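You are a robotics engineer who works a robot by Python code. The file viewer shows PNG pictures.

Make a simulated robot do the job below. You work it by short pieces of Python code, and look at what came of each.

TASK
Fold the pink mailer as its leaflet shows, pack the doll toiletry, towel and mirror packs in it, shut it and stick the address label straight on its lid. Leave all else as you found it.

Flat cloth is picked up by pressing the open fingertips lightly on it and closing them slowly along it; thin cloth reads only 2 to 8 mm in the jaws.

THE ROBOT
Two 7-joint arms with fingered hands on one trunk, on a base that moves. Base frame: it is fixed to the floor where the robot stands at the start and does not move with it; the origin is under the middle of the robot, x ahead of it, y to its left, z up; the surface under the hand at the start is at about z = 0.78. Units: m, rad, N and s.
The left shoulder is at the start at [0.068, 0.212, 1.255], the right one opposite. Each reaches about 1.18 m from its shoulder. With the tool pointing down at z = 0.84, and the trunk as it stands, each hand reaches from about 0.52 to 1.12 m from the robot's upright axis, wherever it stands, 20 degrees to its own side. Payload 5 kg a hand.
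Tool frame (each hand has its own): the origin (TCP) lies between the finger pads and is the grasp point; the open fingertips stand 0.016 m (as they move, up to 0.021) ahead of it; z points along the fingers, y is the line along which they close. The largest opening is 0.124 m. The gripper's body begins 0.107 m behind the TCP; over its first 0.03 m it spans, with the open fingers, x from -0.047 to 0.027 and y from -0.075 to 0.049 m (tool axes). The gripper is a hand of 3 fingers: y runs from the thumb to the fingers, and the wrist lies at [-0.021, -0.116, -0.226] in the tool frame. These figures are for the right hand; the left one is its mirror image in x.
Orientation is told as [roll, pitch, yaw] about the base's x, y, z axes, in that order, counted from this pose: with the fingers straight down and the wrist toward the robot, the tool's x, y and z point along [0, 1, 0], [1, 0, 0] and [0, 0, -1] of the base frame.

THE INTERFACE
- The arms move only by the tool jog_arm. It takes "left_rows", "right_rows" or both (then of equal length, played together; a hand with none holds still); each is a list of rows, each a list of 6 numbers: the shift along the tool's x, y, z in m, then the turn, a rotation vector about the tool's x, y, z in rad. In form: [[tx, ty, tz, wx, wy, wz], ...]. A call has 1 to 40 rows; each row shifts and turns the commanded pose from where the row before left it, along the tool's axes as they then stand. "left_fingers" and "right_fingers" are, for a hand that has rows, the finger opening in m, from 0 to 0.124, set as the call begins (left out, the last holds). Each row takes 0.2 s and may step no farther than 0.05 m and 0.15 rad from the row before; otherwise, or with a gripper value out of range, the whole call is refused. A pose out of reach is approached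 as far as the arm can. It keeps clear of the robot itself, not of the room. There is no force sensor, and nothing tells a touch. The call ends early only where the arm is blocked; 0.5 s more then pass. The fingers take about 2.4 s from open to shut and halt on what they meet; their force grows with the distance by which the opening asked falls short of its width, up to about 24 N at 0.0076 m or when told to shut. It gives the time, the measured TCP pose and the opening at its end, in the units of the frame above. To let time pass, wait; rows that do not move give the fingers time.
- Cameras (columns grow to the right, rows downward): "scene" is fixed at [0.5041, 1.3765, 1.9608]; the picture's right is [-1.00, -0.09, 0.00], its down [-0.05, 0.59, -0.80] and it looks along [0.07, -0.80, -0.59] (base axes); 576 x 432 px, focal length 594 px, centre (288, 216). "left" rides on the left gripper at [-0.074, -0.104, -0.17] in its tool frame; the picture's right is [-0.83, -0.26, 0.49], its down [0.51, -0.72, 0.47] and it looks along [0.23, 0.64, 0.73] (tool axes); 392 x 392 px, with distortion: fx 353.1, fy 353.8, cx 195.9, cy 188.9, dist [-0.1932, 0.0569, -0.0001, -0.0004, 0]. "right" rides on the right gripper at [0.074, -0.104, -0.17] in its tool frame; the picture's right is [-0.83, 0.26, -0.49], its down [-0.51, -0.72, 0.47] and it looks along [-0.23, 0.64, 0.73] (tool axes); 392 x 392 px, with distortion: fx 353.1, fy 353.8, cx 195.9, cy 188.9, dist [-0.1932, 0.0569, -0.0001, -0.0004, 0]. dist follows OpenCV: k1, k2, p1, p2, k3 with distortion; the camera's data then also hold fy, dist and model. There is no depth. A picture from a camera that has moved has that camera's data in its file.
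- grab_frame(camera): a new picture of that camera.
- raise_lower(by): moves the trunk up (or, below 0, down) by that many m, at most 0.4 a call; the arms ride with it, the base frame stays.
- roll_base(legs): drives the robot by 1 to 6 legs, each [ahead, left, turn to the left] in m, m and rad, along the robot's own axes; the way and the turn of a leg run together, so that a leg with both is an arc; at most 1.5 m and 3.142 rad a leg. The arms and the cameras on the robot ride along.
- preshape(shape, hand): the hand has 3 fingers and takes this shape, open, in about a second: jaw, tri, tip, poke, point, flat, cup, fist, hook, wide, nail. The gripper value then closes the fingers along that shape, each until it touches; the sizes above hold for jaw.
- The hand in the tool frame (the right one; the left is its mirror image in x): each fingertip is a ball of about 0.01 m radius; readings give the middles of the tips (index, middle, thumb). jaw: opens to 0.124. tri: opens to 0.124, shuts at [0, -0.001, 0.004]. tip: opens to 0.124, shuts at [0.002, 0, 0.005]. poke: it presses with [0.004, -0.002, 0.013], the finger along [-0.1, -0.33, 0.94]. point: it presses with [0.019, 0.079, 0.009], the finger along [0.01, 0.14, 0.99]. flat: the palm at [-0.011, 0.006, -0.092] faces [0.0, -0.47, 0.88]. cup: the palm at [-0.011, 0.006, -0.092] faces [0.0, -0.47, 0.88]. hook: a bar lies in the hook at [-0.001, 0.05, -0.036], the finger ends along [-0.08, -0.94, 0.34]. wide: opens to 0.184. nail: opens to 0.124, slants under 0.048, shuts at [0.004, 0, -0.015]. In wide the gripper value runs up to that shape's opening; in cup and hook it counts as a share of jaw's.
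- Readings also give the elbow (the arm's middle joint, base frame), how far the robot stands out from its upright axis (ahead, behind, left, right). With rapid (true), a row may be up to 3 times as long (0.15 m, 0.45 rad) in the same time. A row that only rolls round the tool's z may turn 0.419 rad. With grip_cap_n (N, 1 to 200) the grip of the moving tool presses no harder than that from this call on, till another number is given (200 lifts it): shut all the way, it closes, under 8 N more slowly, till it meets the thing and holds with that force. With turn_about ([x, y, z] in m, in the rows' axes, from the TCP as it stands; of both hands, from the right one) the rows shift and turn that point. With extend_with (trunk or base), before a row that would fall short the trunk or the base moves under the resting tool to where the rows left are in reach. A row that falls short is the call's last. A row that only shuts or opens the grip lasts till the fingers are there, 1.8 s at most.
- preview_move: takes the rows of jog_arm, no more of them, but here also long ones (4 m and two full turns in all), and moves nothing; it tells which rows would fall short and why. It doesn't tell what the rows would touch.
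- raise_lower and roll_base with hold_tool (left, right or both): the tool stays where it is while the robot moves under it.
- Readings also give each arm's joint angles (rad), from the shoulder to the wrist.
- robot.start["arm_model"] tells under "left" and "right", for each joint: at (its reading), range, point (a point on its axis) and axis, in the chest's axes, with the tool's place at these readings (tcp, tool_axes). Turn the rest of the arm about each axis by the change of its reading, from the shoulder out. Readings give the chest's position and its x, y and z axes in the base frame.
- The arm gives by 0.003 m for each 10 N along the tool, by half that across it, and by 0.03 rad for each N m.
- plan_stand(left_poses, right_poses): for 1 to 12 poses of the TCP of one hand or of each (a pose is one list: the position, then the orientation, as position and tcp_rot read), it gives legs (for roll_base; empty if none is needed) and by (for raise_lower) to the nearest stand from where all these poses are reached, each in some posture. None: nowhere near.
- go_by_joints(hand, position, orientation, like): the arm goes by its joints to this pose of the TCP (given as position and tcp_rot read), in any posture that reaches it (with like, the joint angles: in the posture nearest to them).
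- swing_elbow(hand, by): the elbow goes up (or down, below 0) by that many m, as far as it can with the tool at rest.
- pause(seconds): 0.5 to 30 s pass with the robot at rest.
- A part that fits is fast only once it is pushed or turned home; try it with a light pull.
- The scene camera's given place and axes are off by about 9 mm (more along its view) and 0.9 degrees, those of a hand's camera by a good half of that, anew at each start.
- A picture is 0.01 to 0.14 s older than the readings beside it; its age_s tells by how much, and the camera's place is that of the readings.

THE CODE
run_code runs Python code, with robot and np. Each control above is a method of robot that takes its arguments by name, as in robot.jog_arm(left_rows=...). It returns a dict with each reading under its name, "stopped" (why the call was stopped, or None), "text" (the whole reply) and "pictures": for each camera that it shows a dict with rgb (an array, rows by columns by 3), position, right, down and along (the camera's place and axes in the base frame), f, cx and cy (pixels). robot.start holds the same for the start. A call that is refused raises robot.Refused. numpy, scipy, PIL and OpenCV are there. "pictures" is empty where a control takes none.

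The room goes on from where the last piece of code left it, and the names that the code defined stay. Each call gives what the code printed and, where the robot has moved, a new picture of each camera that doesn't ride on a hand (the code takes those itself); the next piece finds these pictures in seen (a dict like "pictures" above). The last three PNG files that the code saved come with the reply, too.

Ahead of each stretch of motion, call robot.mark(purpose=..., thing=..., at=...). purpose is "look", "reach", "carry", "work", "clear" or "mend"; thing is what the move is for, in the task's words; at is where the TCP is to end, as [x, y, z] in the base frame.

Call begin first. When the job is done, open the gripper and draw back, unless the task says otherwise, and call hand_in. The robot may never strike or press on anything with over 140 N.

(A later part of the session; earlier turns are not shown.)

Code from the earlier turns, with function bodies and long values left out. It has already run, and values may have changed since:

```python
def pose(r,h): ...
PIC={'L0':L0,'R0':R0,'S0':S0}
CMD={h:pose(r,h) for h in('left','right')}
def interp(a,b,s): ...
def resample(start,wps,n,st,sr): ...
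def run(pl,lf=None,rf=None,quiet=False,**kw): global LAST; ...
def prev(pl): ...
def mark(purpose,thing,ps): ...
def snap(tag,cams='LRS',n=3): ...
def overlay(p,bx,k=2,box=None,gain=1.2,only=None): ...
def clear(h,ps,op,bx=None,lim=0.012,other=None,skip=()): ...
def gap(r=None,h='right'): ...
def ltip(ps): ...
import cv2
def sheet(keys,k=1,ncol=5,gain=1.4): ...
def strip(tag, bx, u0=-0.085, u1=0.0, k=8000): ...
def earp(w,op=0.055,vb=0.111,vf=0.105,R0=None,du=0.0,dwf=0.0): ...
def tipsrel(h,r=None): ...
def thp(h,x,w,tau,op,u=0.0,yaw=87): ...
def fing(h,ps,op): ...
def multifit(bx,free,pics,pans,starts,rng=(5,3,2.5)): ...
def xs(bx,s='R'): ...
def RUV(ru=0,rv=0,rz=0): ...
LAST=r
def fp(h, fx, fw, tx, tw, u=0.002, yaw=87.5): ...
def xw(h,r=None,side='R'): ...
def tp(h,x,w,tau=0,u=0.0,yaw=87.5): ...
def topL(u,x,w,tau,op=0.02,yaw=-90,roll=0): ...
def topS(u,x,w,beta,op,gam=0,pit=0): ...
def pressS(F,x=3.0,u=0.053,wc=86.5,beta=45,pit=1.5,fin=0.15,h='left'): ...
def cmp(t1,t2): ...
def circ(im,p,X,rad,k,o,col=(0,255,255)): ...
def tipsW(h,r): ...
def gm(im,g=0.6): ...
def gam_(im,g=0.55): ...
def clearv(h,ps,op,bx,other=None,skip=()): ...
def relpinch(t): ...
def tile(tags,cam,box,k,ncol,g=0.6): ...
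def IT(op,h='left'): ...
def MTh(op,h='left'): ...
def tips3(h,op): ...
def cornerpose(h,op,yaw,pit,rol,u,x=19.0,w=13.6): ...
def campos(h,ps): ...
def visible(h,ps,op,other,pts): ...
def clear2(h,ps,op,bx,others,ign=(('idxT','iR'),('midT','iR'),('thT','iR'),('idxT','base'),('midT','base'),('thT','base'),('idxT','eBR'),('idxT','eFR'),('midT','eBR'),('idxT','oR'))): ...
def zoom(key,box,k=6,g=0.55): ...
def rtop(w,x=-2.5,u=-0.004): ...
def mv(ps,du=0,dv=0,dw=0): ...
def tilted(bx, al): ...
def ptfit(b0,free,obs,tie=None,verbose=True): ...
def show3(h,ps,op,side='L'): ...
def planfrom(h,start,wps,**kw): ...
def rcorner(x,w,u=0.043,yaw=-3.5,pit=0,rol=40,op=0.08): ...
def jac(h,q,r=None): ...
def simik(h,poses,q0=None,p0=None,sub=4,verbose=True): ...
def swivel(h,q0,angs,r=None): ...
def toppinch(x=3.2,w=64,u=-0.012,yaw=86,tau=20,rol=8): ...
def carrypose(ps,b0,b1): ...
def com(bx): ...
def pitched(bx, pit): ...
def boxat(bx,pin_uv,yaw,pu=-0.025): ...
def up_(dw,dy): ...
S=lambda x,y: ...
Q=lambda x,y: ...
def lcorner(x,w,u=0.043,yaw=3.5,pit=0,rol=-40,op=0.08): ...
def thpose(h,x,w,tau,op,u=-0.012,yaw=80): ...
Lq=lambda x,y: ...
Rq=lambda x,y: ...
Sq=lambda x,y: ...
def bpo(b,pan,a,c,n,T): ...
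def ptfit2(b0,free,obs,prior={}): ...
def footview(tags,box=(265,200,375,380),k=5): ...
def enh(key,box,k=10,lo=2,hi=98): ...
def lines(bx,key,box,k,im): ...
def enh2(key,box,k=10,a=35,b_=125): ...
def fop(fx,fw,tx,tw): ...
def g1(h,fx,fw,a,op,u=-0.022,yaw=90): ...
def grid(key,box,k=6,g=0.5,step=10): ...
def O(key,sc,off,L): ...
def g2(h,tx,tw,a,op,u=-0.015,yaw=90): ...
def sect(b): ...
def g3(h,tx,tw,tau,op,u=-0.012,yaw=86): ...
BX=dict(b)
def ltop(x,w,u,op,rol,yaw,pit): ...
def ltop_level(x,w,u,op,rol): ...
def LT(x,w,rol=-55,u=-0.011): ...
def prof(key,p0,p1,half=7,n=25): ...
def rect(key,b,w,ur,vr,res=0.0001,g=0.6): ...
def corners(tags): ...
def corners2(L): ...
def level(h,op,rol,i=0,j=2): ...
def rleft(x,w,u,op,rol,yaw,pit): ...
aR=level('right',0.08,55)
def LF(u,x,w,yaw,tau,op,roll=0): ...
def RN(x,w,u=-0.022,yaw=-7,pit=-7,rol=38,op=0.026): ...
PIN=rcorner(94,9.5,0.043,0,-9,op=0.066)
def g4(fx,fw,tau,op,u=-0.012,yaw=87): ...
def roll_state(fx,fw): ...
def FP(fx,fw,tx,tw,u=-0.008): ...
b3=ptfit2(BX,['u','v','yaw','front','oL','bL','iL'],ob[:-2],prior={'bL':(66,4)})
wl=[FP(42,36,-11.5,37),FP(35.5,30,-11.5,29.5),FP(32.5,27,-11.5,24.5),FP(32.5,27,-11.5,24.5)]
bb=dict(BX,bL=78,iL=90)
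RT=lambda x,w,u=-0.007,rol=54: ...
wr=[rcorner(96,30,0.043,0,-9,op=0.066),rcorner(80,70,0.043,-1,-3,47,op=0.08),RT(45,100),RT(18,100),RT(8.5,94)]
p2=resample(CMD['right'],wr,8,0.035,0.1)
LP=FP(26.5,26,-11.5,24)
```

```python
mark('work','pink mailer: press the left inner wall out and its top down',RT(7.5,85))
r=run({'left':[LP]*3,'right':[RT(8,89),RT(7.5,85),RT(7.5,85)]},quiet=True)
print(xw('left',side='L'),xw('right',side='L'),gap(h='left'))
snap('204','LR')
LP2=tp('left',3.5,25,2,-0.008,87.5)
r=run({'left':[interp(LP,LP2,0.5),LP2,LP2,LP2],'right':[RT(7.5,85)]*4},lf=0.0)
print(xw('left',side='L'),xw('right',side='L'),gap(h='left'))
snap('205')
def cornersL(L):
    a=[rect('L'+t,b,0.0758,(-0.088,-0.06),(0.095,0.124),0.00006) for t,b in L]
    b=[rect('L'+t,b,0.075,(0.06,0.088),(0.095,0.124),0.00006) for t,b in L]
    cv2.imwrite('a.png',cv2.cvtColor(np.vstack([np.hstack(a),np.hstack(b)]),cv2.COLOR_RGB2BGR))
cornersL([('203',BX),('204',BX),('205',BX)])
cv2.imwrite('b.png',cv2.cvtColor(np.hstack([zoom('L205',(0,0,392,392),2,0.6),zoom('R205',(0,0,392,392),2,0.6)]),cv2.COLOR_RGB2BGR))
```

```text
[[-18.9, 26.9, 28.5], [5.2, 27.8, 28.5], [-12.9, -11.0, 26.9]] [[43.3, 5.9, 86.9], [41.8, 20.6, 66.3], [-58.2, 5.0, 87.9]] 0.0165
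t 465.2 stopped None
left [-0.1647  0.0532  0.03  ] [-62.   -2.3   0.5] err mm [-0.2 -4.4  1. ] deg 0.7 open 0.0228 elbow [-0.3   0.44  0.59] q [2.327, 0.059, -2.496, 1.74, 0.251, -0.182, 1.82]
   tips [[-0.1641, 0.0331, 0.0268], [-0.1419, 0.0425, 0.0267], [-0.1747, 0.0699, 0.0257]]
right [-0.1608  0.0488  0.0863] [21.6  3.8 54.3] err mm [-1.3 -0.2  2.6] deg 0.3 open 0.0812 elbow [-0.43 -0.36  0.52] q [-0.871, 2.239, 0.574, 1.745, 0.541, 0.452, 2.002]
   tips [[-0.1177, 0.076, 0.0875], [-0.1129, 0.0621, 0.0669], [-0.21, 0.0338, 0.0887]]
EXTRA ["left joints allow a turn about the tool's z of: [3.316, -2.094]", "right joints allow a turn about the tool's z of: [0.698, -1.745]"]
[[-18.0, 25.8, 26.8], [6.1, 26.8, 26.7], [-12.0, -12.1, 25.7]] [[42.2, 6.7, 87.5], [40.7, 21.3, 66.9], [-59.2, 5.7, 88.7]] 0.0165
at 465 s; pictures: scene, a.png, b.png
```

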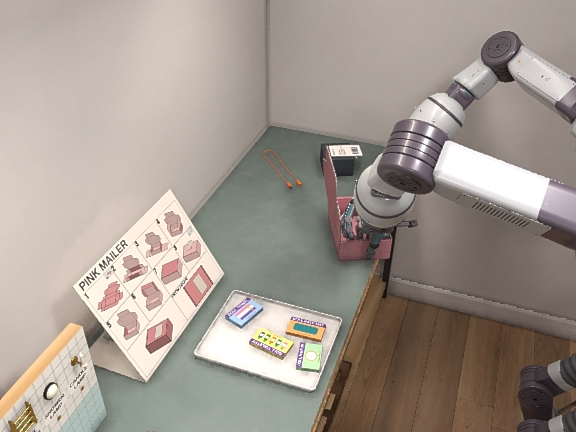

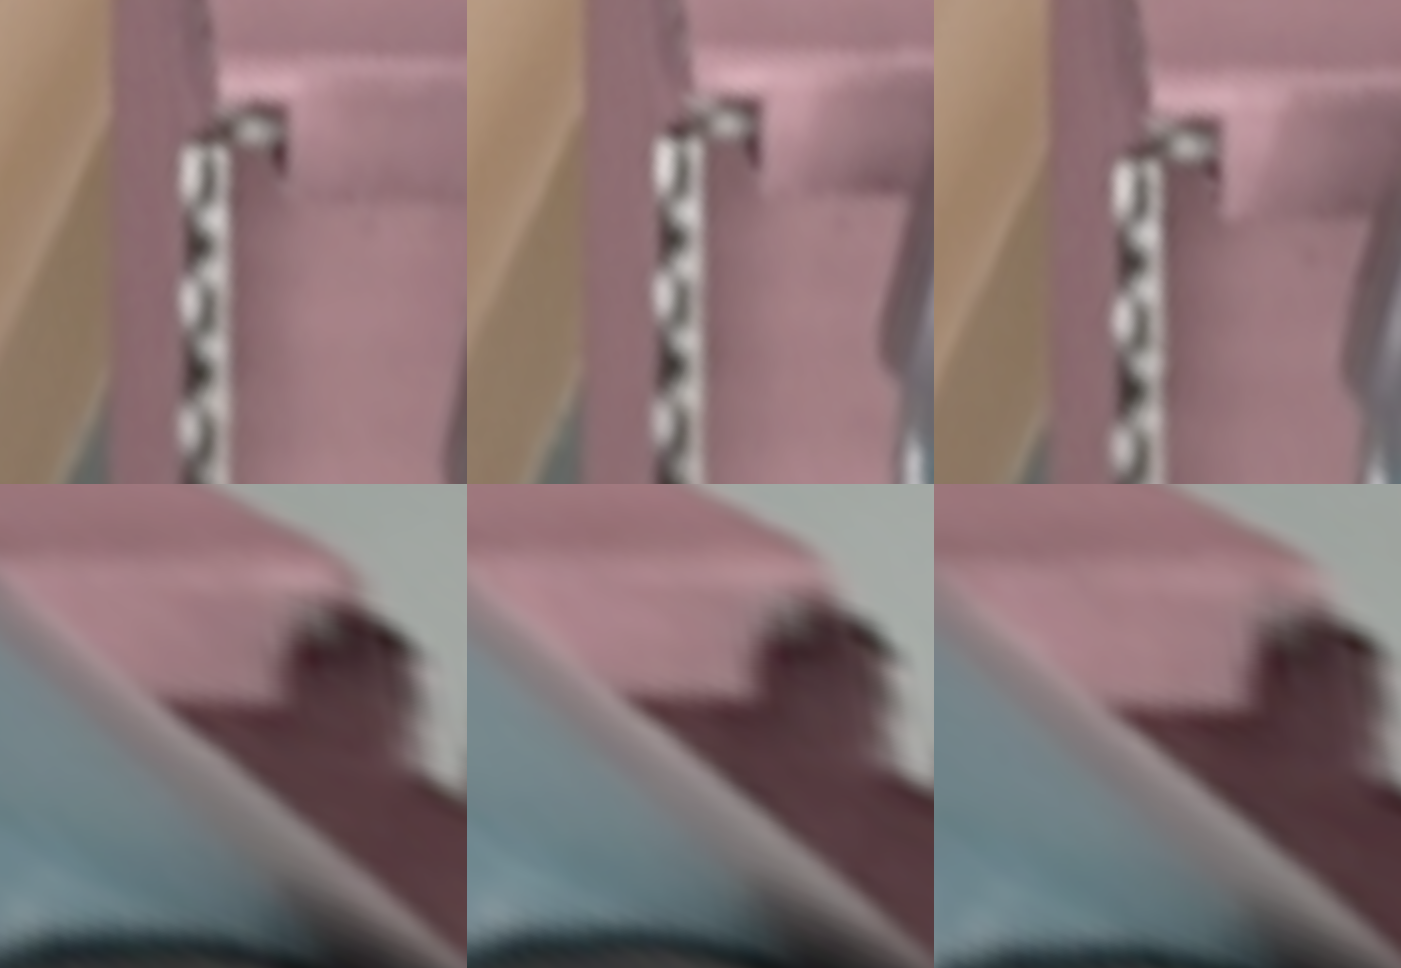

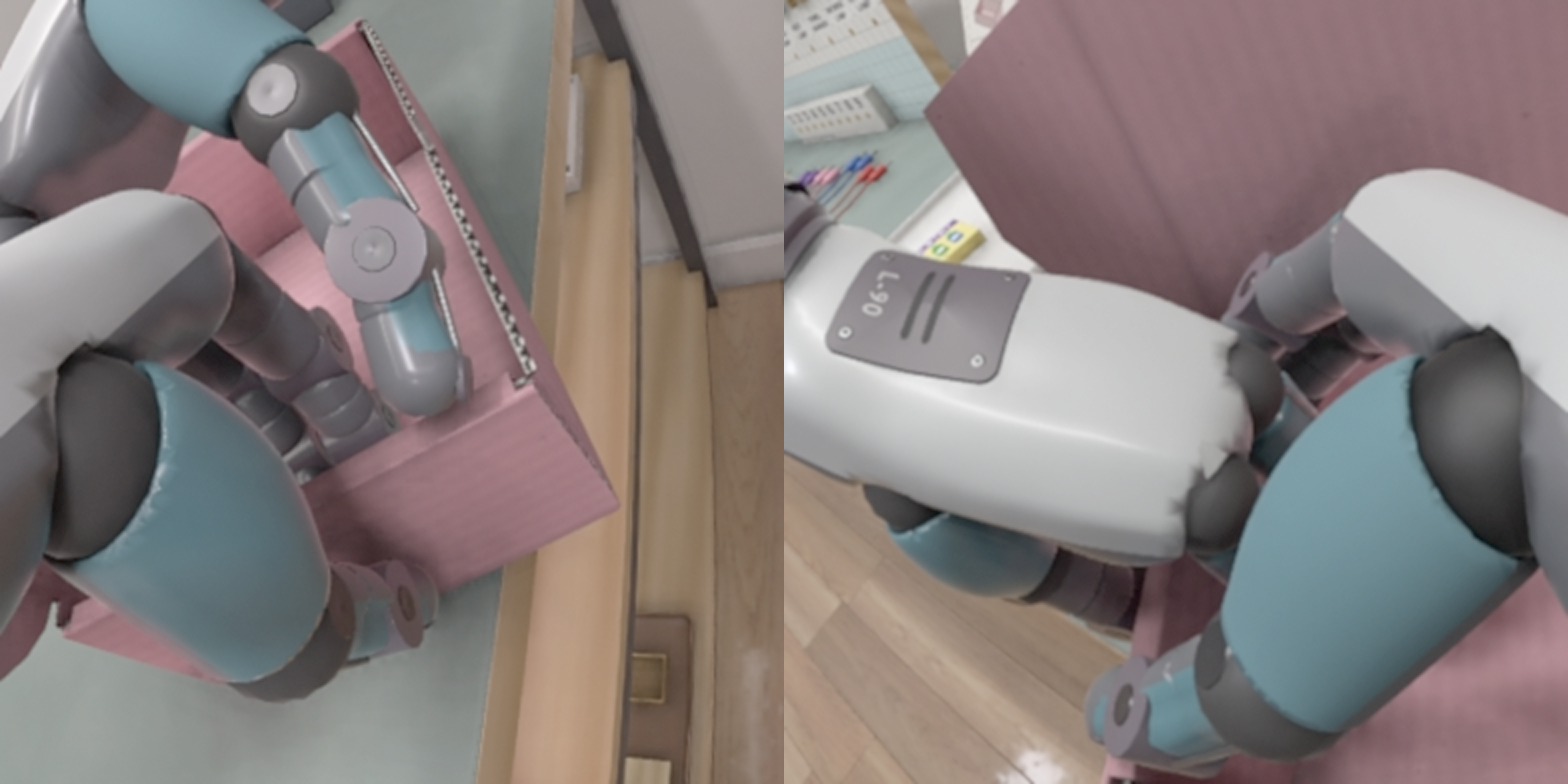

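```python
for i,(w_,ta,wt) in enumerate([(27,5,85),(28.5,8,85.5),(30,10,86.5),(31,12,88)]):
    LP2=tp('left',3.5,w_,ta,-0.008,87.5)
    r=run({'left':[LP2,LP2],'right':[RT(7.5,wt)]*2},quiet=True)
    print(i,r['stopped'],xw('left',side='L'),xw('right',side='L'),gap(h='left'),r['left_opening'])
    if gap(h='left')<0.012 or r['stopped']: break
snap('206')
cornersL([('204',BX),('205',BX),('206',BX)])
cv2.imwrite('b.png',cv2.cvtColor(np.hstack([zoom('L206',(0,0,392,392),2,0.6),zoom('R206',(0,0,392,392),2,0.6)]),cv2.COLOR_RGB2BGR))
```

```text
0 None [[-18.6, 22.0, 29.8], [6.1, 21.2, 30.6], [-12.9, -14.7, 29.0]] [[41.7, 7.1, 86.4], [40.5, 20.8, 66.8], [-58.9, 6.1, 89.0]] 0.0153 0.0228
1 None [[-17.1, 22.8, 30.1], [7.5, 22.8, 30.9], [-11.4, -12.5, 26.8]] [[42.9, 6.2, 87.0], [41.6, 19.8, 67.3], [-59.4, 5.8, 88.6]] 0.0141 0.0221
2 None [[-18.1, 18.6, 29.3], [5.6, 18.2, 30.2], [-13.1, -8.9, 26.3]] [[40.5, 5.5, 88.0], [40.5, 20.0, 68.2], [-55.3, 4.9, 89.2]] 0.0063 0.0139
at 469 s; pictures: scene, a.png, b.png
```

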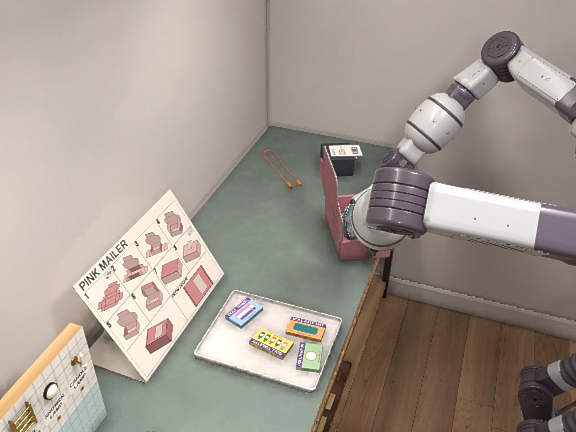

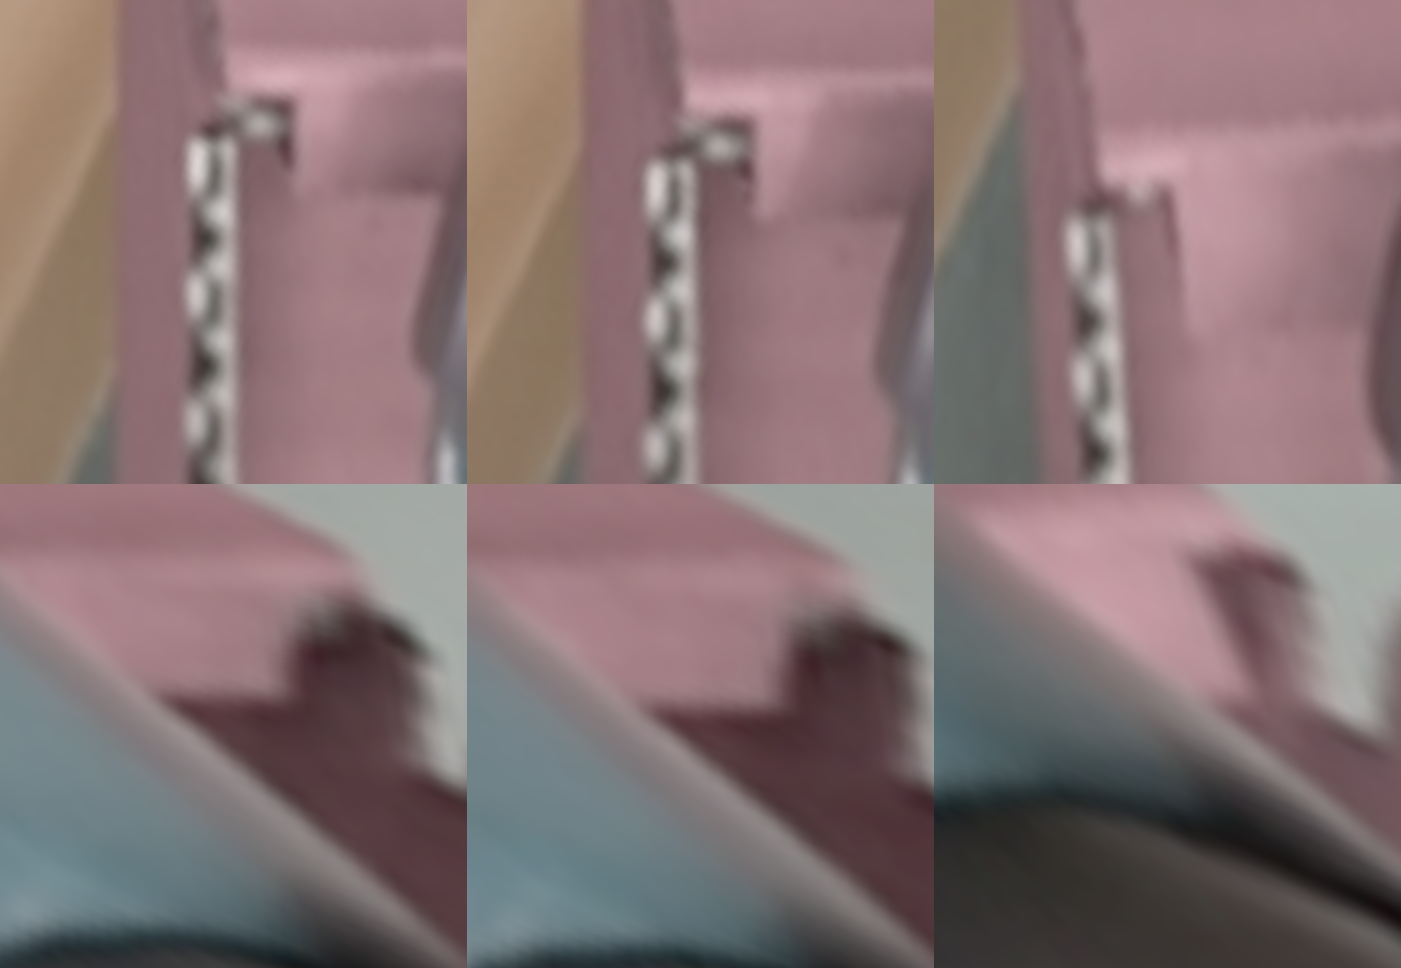

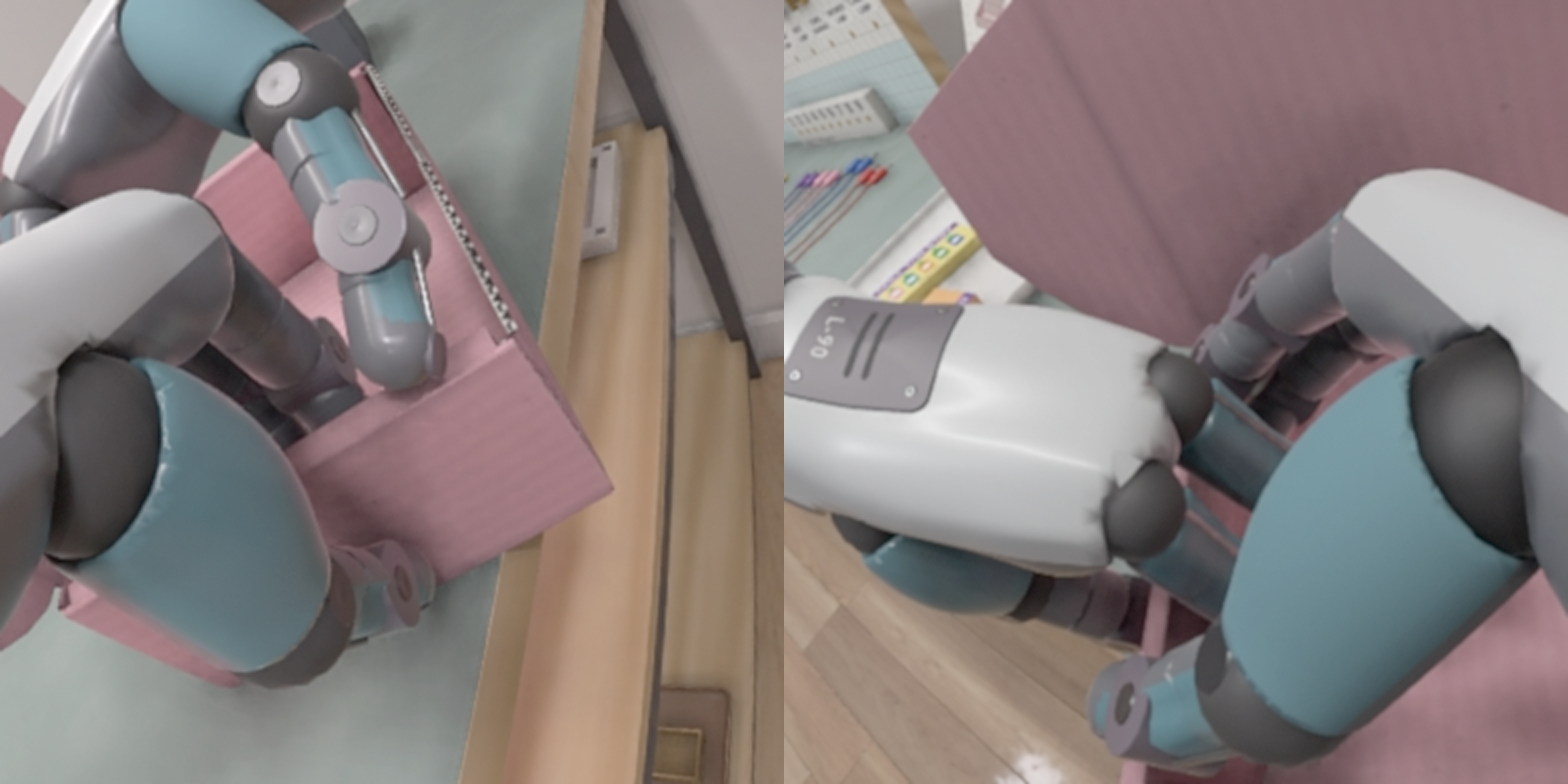

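```python
for i,(w_,ta,wt) in enumerate([(29.5,6,85),(29,2,84)]):
    LP2=tp('left',3.5,w_,ta,-0.008,87.5)
    r=run({'left':[LP2,LP2],'right':[RT(7.5,wt)]*2},quiet=True)
    print(i,r['stopped'],xw('left',side='L'),xw('right',side='L'),gap(h='left'),r['left_opening'])
snap('207')
cornersL([('205',BX),('206',BX),('207',BX)])
cv2.imwrite('b.png',cv2.cvtColor(np.hstack([zoom('L207',(0,0,392,392),2,0.6),zoom('R207',(0,0,392,392),2,0.6)]),cv2.COLOR_RGB2BGR))
```

```text
0 None [[-20.0, 14.5, 30.3], [4.2, 13.3, 31.6], [-13.1, -10.2, 29.4]] [[44.1, 7.8, 86.1], [41.9, 21.8, 66.3], [-55.4, 7.2, 88.3]] 0.0032 0.0125
1 None [[-19.1, 15.1, 30.0], [5.1, 14.1, 30.9], [-12.1, -9.5, 30.9]] [[45.1, 7.9, 85.8], [41.7, 21.8, 65.9], [-55.6, 6.9, 87.9]] 0.0032 0.0103
at 471 s; pictures: scene, a.png, b.png
```

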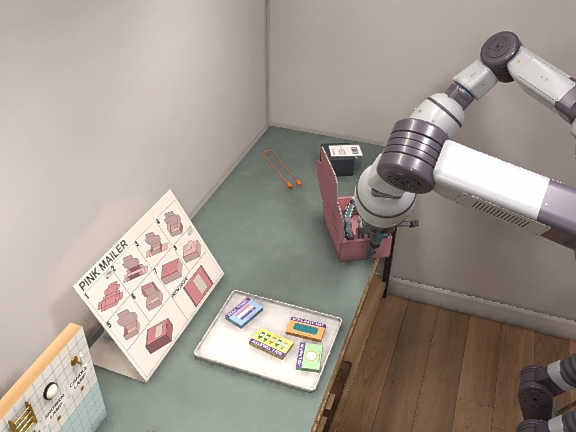

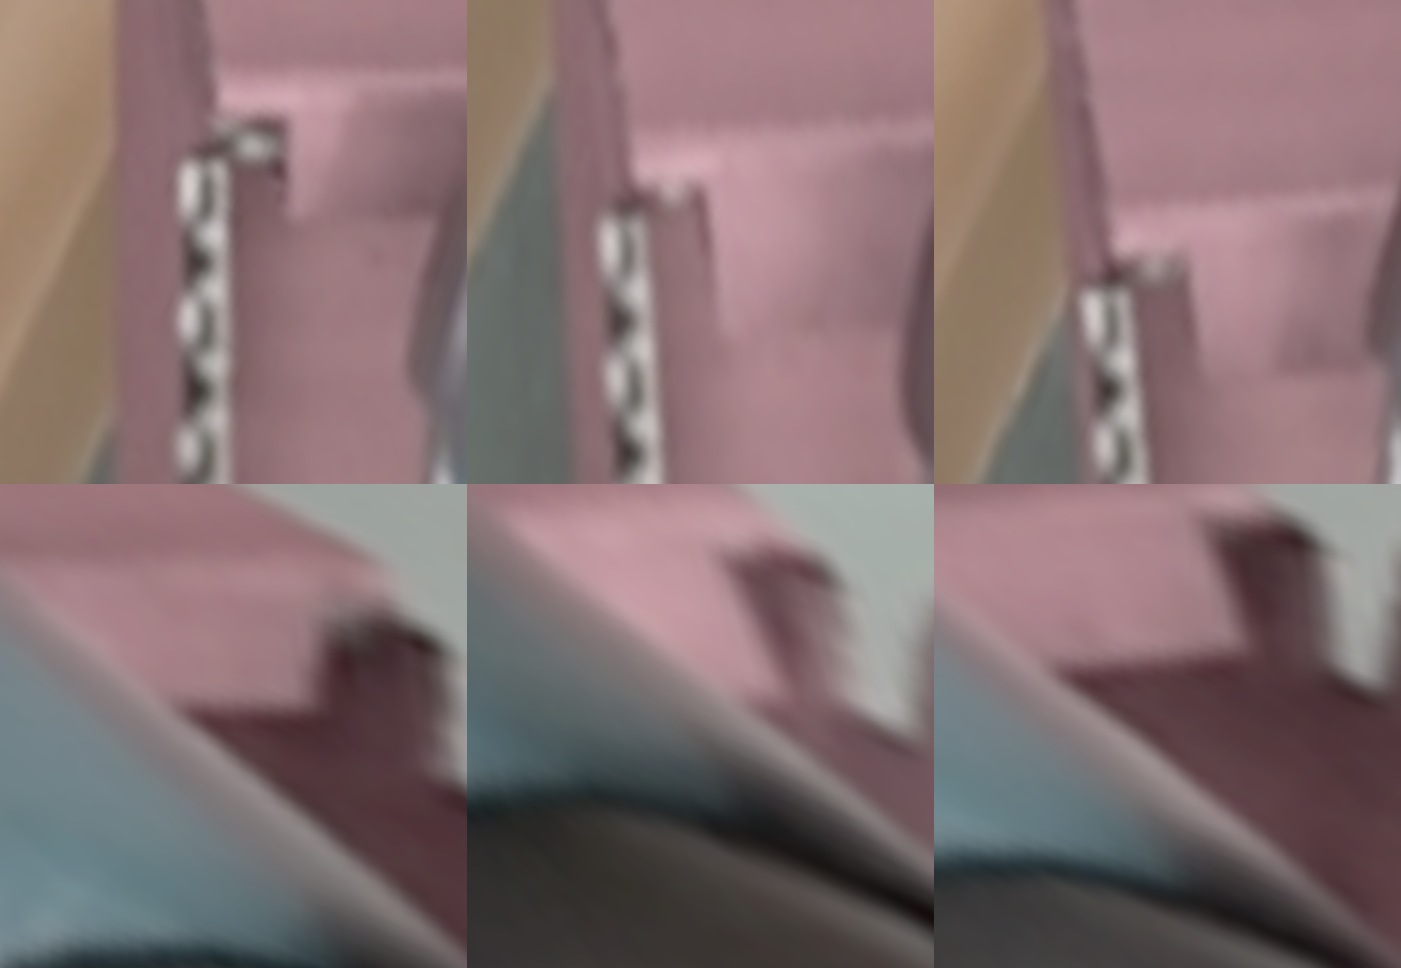

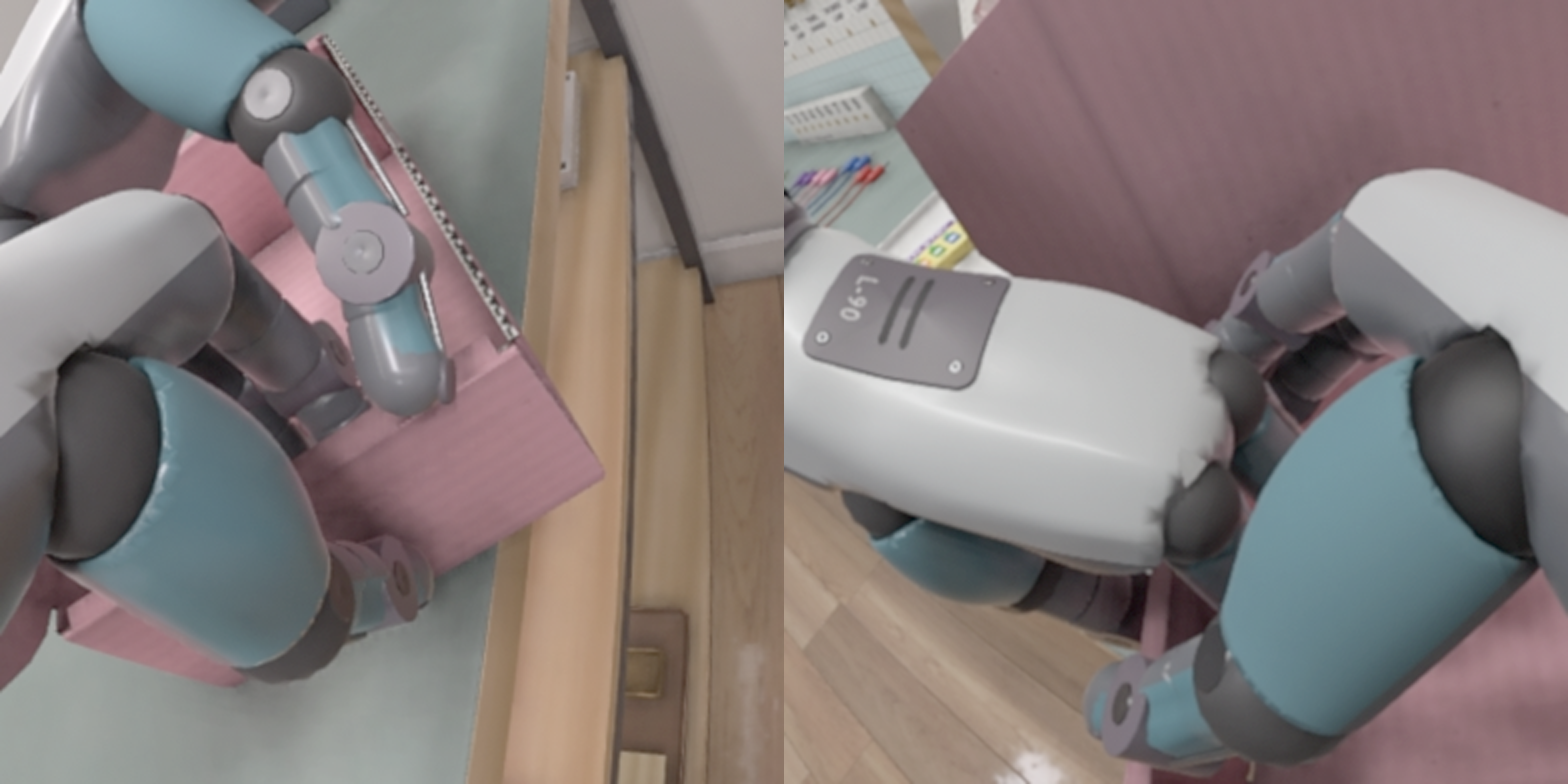

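```python
ob=O('L207',2,(0,0,0,0),[('oL',-0.0775,0.116,-0.0013,604,474),('oL',-0.0775,0.1895,-0.0013,517,345),('oL',0.0775,0.1895,-0.0013,62,633),('front',-0.1485,-0.1125,0,324,37),('front',-0.1485,0.1125,0,513,335)])
b4=ptfit2(BX,['u','v','yaw','front','oL'],ob,prior={'oL':(90,0.5),'front':(88.5,1)})
cornersL([('205',BX),('207',b4)])
ims=[zoom(k,(170,340,260,392),7,0.5) for k in ('R206','R207')]
cv2.imwrite('b.png',cv2.cvtColor(np.hstack(ims),cv2.COLOR_RGB2BGR))
cv2.imwrite('c.png',cv2.cvtColor(overlay(PIC['R207'],dict(b4,bL=80,iL=100),10,box=(170,330,270,392),only=['iL','base','front']),cv2.COLOR_RGB2BGR))
```

```text
{'u': np.float64(-0.0998), 'v': np.float64(-0.0364), 'yaw': np.float64(30.378), 'front': np.float64(88.1875), 'oL': np.float64(90.3181)} [[0.9, -0.9], [-1.0, 0.8], [2.0, 0.4], [-0.2, -1.8], [-0.3, 0.0]]
at 471 s; pictures: a.png, b.png, c.png
```

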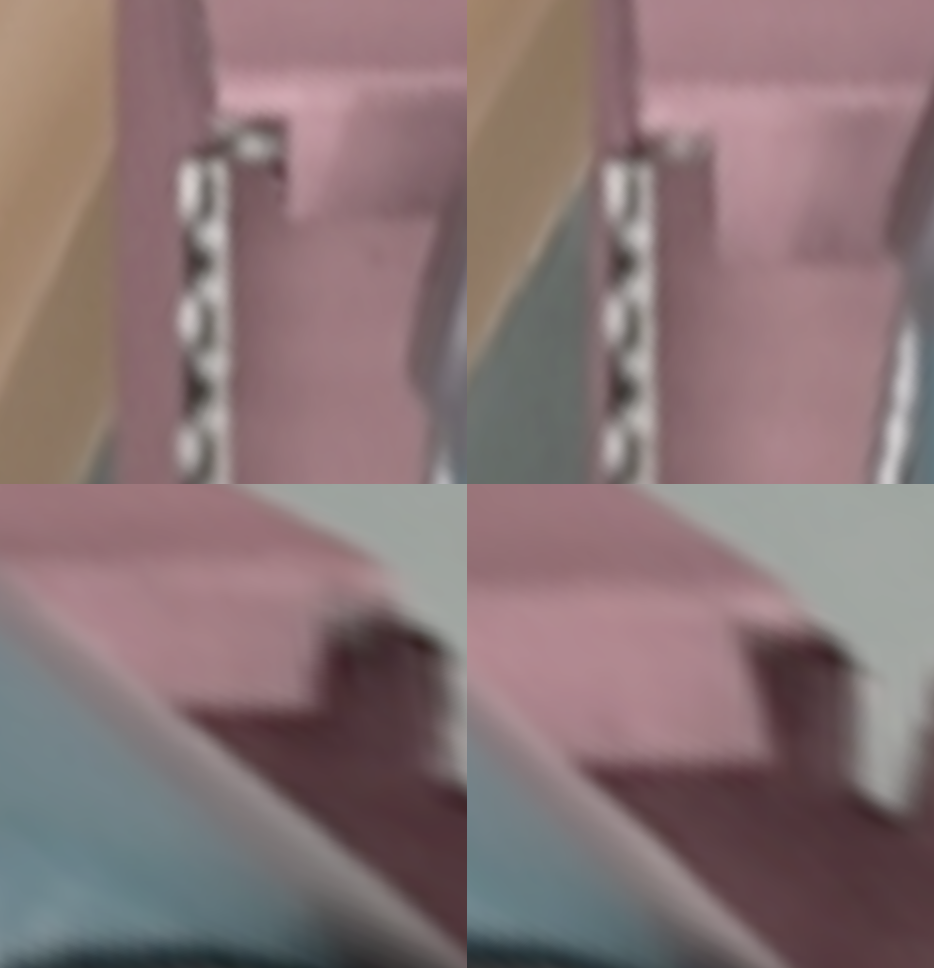

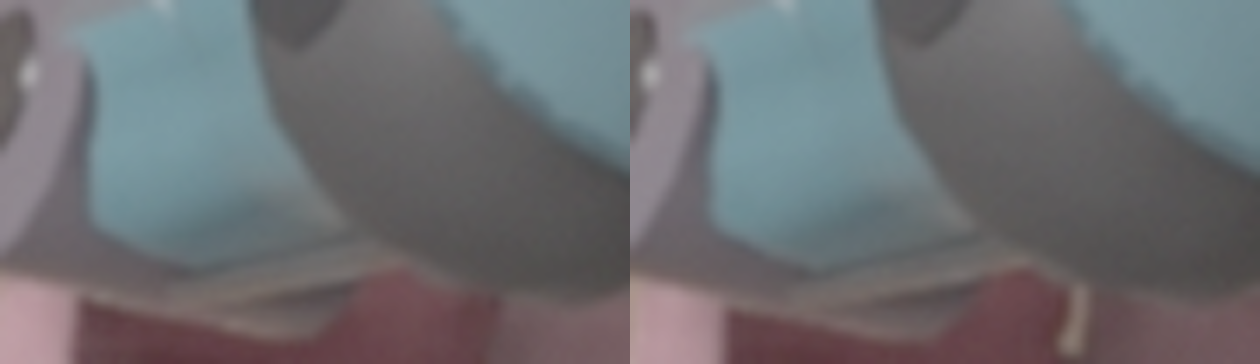

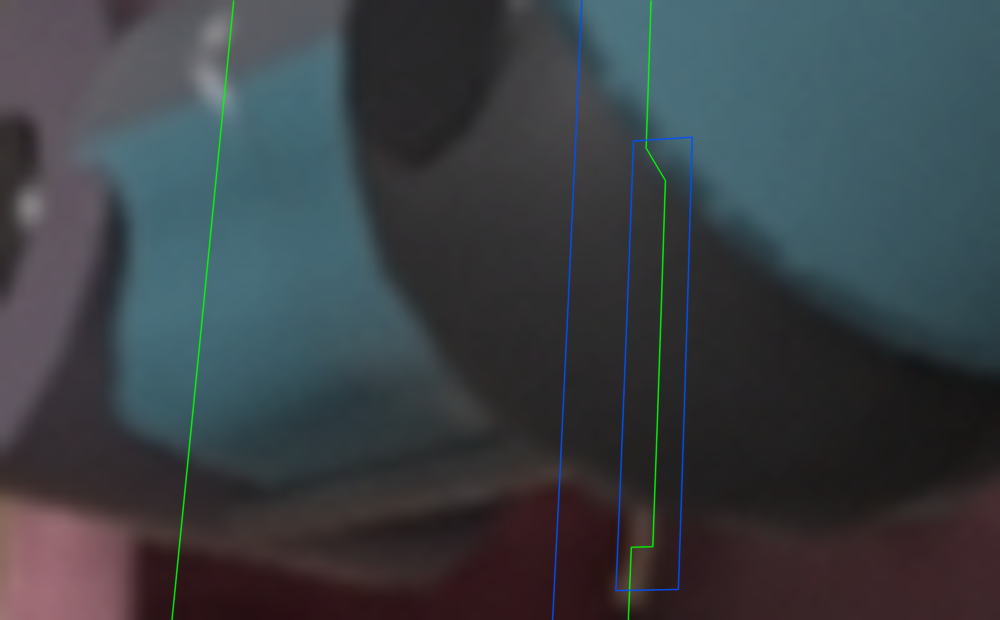

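```python
BX.update(b4); BX.update(bL=72,iL=108)
r=run({'left':[CMD['left']]},lf=0,grip_cap_n=4,quiet=True)
R0=CMD['right']
wr=[mv(R0,0,0,5),mv(R0,0,0,10),RT(8,94),RT(8,94)]
print(clear('right',wr[-1],0.08,other=(pose(LAST,'left'),0.005)))
r=run({'left':[CMD['left']]*4,'right':wr})
print(xw('left',side='L'),xw('right',side='L'),gap(h='left'))
snap('208')
cornersL([('207',BX),('208',BX)])
ims=[zoom(k,(170,340,260,392),7,0.5) for k in ('R207','R208')]
cv2.imwrite('b.png',cv2.cvtColor(np.hstack(ims),cv2.COLOR_RGB2BGR))
```

```text
midT-iL:4 midT-bL:4 th-OTHERidx:8 midT-eBL:8 idxT-oL:9 thT-eFL:11
t 473.9 stopped None
left [-0.1669  0.0563  0.0334] [-61.9  -1.9   0.3] err mm [-2.3 -1.4  0.4] deg 0.5 open 0.011 elbow [-0.3   0.44  0.6 ] q [2.334, 0.061, -2.498, 1.751, 0.278, -0.185, 1.801]
   tips [[-0.1685, 0.042, 0.0297], [-0.1473, 0.051, 0.0298], [-0.1742, 0.0696, 0.0297]]
right [-0.1583  0.0475  0.0918] [26.9  3.8 54.1] err mm [-0.7 -0.6 -0.9] deg 0.2 open 0.0781 elbow [-0.42 -0.34  0.54] q [-0.841, 2.295, 0.527, 1.693, 0.496, 0.557, 2.03]
   tips [[-0.1179, 0.0778, 0.0917], [-0.1135, 0.0648, 0.0729], [-0.2038, 0.0271, 0.0938]]
EXTRA ["left joints allow a turn about the tool's z of: [3.316, -2.269]", "right joints allow a turn about the tool's z of: [0.698, -1.571]"]
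[[-19.6, 13.6, 29.7], [3.3, 16.5, 29.8], [-10.6, -13.0, 29.7]] [[42.1, 8.3, 91.7], [39.4, 21.8, 72.9], [-57.5, 8.7, 93.8]] 0.006
at 474 s; pictures: scene, a.png, b.png
```

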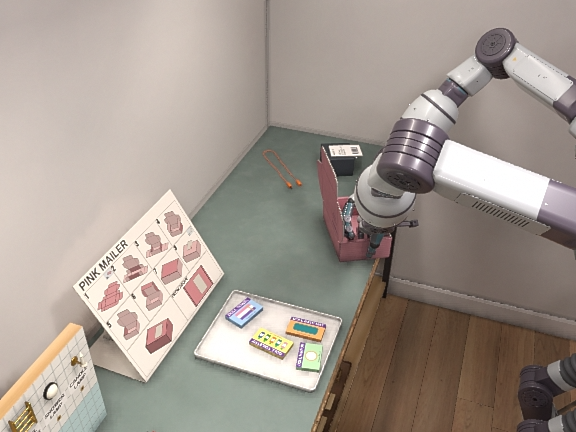

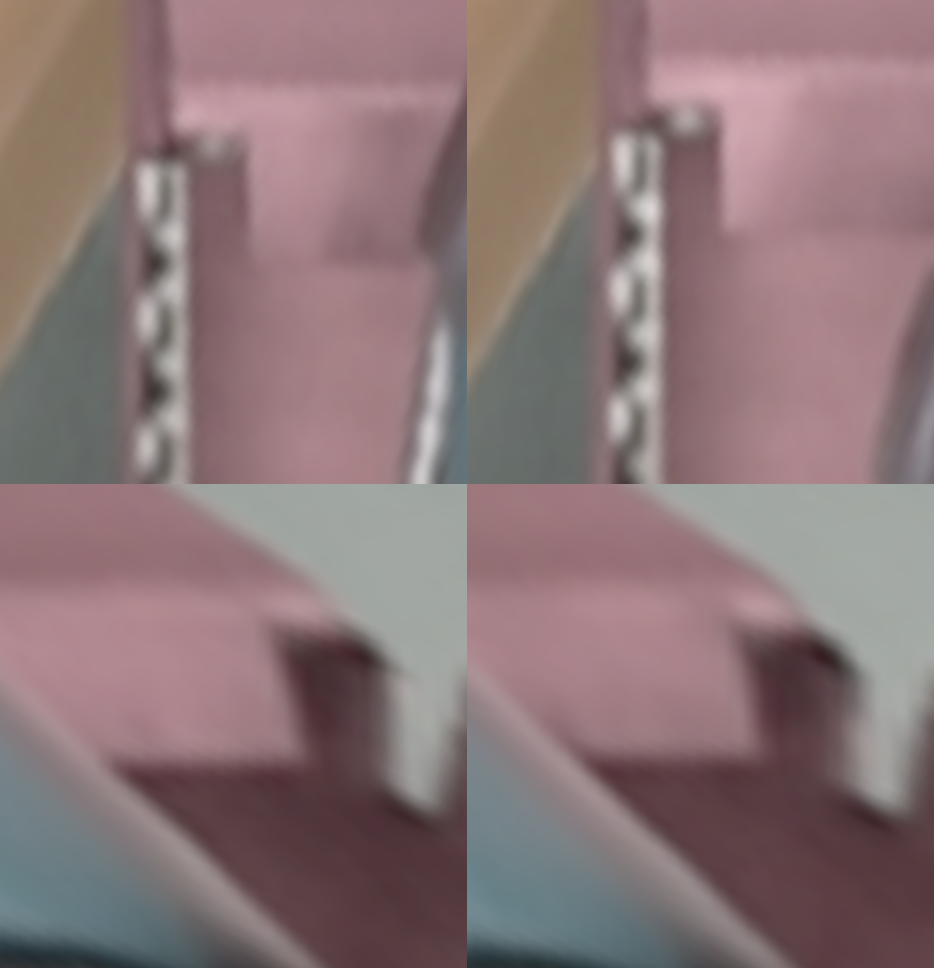

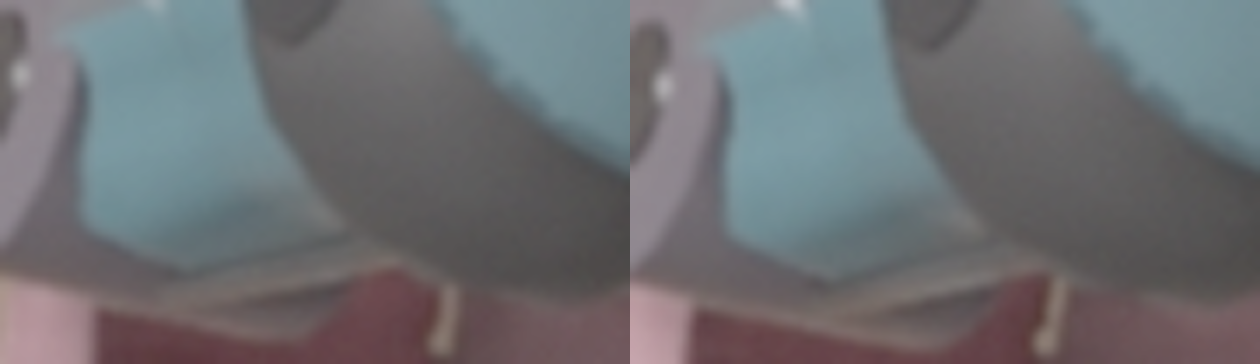

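```python
wr=[RT(7,88),RT(6.5,82),RT(6.5,77),RT(6.5,77)]
r=run({'left':[CMD['left']]*4,'right':wr})
print(xw('left',side='L'),xw('right',side='L'),gap(h='left'))
snap('209')
cornersL([('207',BX),('208',BX),('209',BX)])
ims=[zoom(k,(170,340,260,392),7,0.5) for k in ('R208','R209')]
cv2.imwrite('b.png',cv2.cvtColor(np.hstack(ims),cv2.COLOR_RGB2BGR))
```

```text
t 475.2 stopped None
left [-0.1685  0.0557  0.0337] [-62.   -1.9   0.5] err mm [-3.9 -1.9  0.7] deg 0.6 open 0.0109 elbow [-0.3   0.44  0.6 ] q [2.332, 0.061, -2.498, 1.749, 0.276, -0.185, 1.799]
   tips [[-0.1702, 0.0415, 0.03], [-0.1489, 0.0505, 0.0302], [-0.1758, 0.0691, 0.03]]
right [-0.1591  0.0507  0.0839] [27.3  3.3 54.8] err mm [-0.8  1.3  8.2] deg 1.0 open 0.0799 elbow [-0.41 -0.34  0.53] q [-0.876, 2.297, 0.546, 1.674, 0.506, 0.574, 2.012]
   tips [[-0.1202, 0.0825, 0.0882], [-0.1144, 0.0685, 0.0653], [-0.2076, 0.0322, 0.0878]]
EXTRA ["left joints allow a turn about the tool's z of: [3.316, -2.269]", "right joints allow a turn about the tool's z of: [0.698, -1.396]"]
[[-21.3, 13.3, 30.0], [1.6, 16.2, 30.2], [-12.2, -13.4, 30.0]] [[42.6, 3.1, 88.2], [40.5, 18.1, 65.3], [-58.3, 2.3, 87.8]] 0.006
at 475 s; pictures: scene, a.png, b.png
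```

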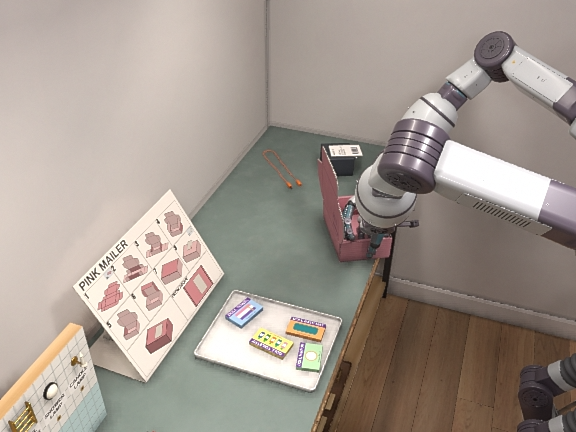

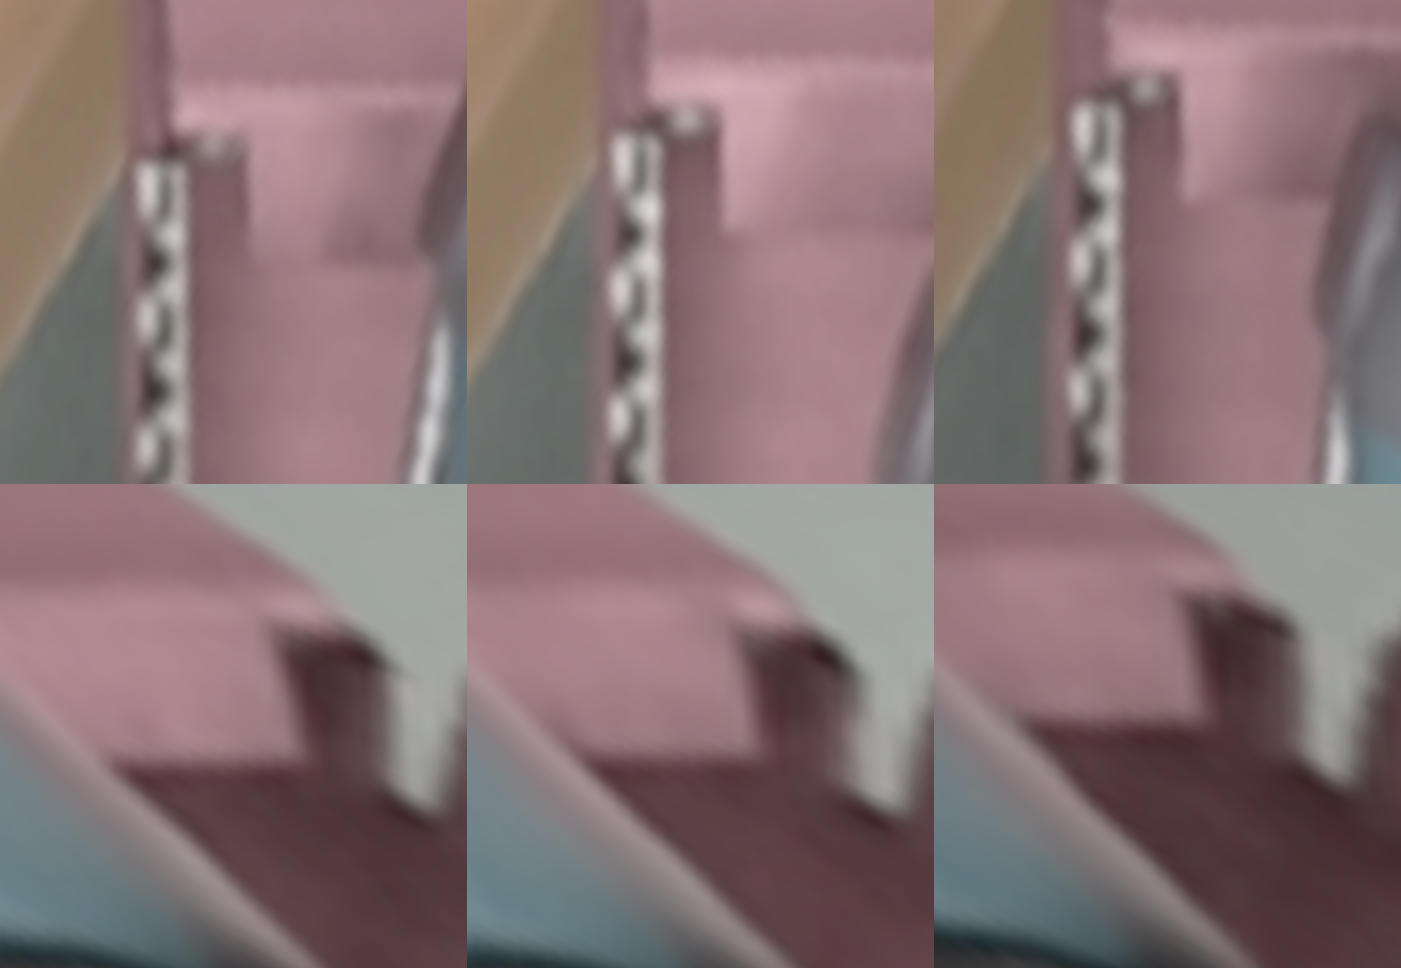

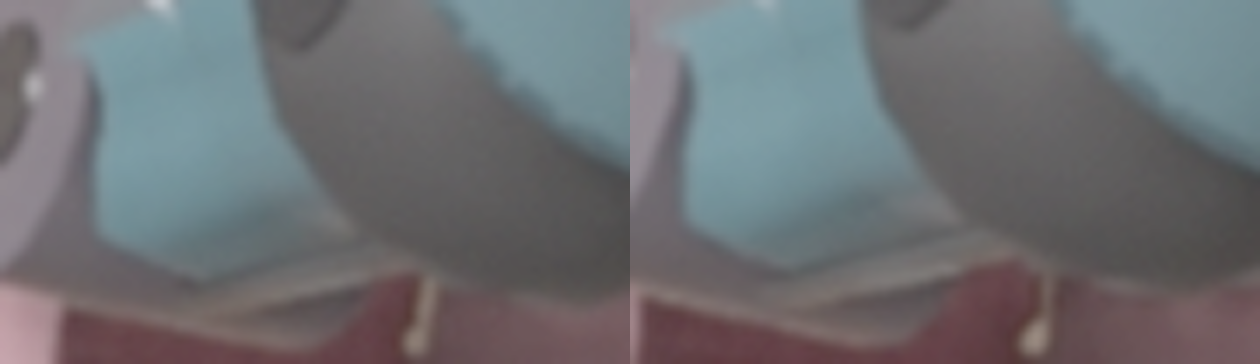

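```python
L0=CMD['left']
upL=[mv(L0,0,0,d) for d in (20,42,64)]
for p in upL: print(clear('left',p,0.026,other=(pose(LAST,'right'),0.08)))
wr=[RT(7,77),RT(7.5,75),RT(7.5,74),RT(7.5,74)]
r=run({'left':[L0]*4,'right':wr},lf=0.026,grip_cap_n=200)
print(xw('left',side='L'),xw('right',side='L'),gap(h='left'))
snap('210')
cornersL([('208',BX),('209',BX),('210',BX)])
ims=[zoom(k,(170,340,260,392),7,0.5) for k in ('R209','R210')]
cv2.imwrite('b.png',cv2.cvtColor(np.hstack(ims),cv2.COLOR_RGB2BGR))
```

```text
idxT-iL:6 thT-oL:10 idxT-eFL:10 idx-OTHERth:10 midT-eBL:12
idxT-iL:6 idxT-bL:7 thT-oL:10 idxT-eFL:11 idx-OTHERth:11
idx-OTHERth:13
t 478.4 stopped None
left [-0.1676  0.0561  0.0331] [-62.1  -1.9   0.5] err mm [-3.  -1.5  0.1] deg 0.5 open 0.0247 elbow [-0.3   0.44  0.6 ] q [2.33, 0.059, -2.499, 1.744, 0.278, -0.18, 1.799]
   tips [[-0.1645, 0.0325, 0.0286], [-0.1435, 0.0435, 0.0284], [-0.1784, 0.0773, 0.0279]]
right [-0.1583  0.0504  0.0867] [27.   3.7 54.9] err mm [-0.5  1.8 14. ] deg 1.0 open 0.0801 elbow [-0.42 -0.34  0.53] q [-0.871, 2.3, 0.541, 1.674, 0.51, 0.574, 2.023]
   tips [[-0.1191, 0.08, 0.0878], [-0.1127, 0.0684, 0.0676], [-0.2051, 0.0307, 0.0885]]
EXTRA ["left joints allow a turn about the tool's z of: [3.316, -2.269]", "right joints allow a turn about the tool's z of: [0.698, -1.396]"]
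[[-21.0, 23.8, 28.6], [2.7, 25.0, 28.4], [-10.3, -21.9, 27.9]] [[42.2, 5.8, 87.8], [41.9, 19.1, 67.6], [-56.8, 4.9, 88.5]] 0.0251
at 478 s; pictures: scene, a.png, b.png
```

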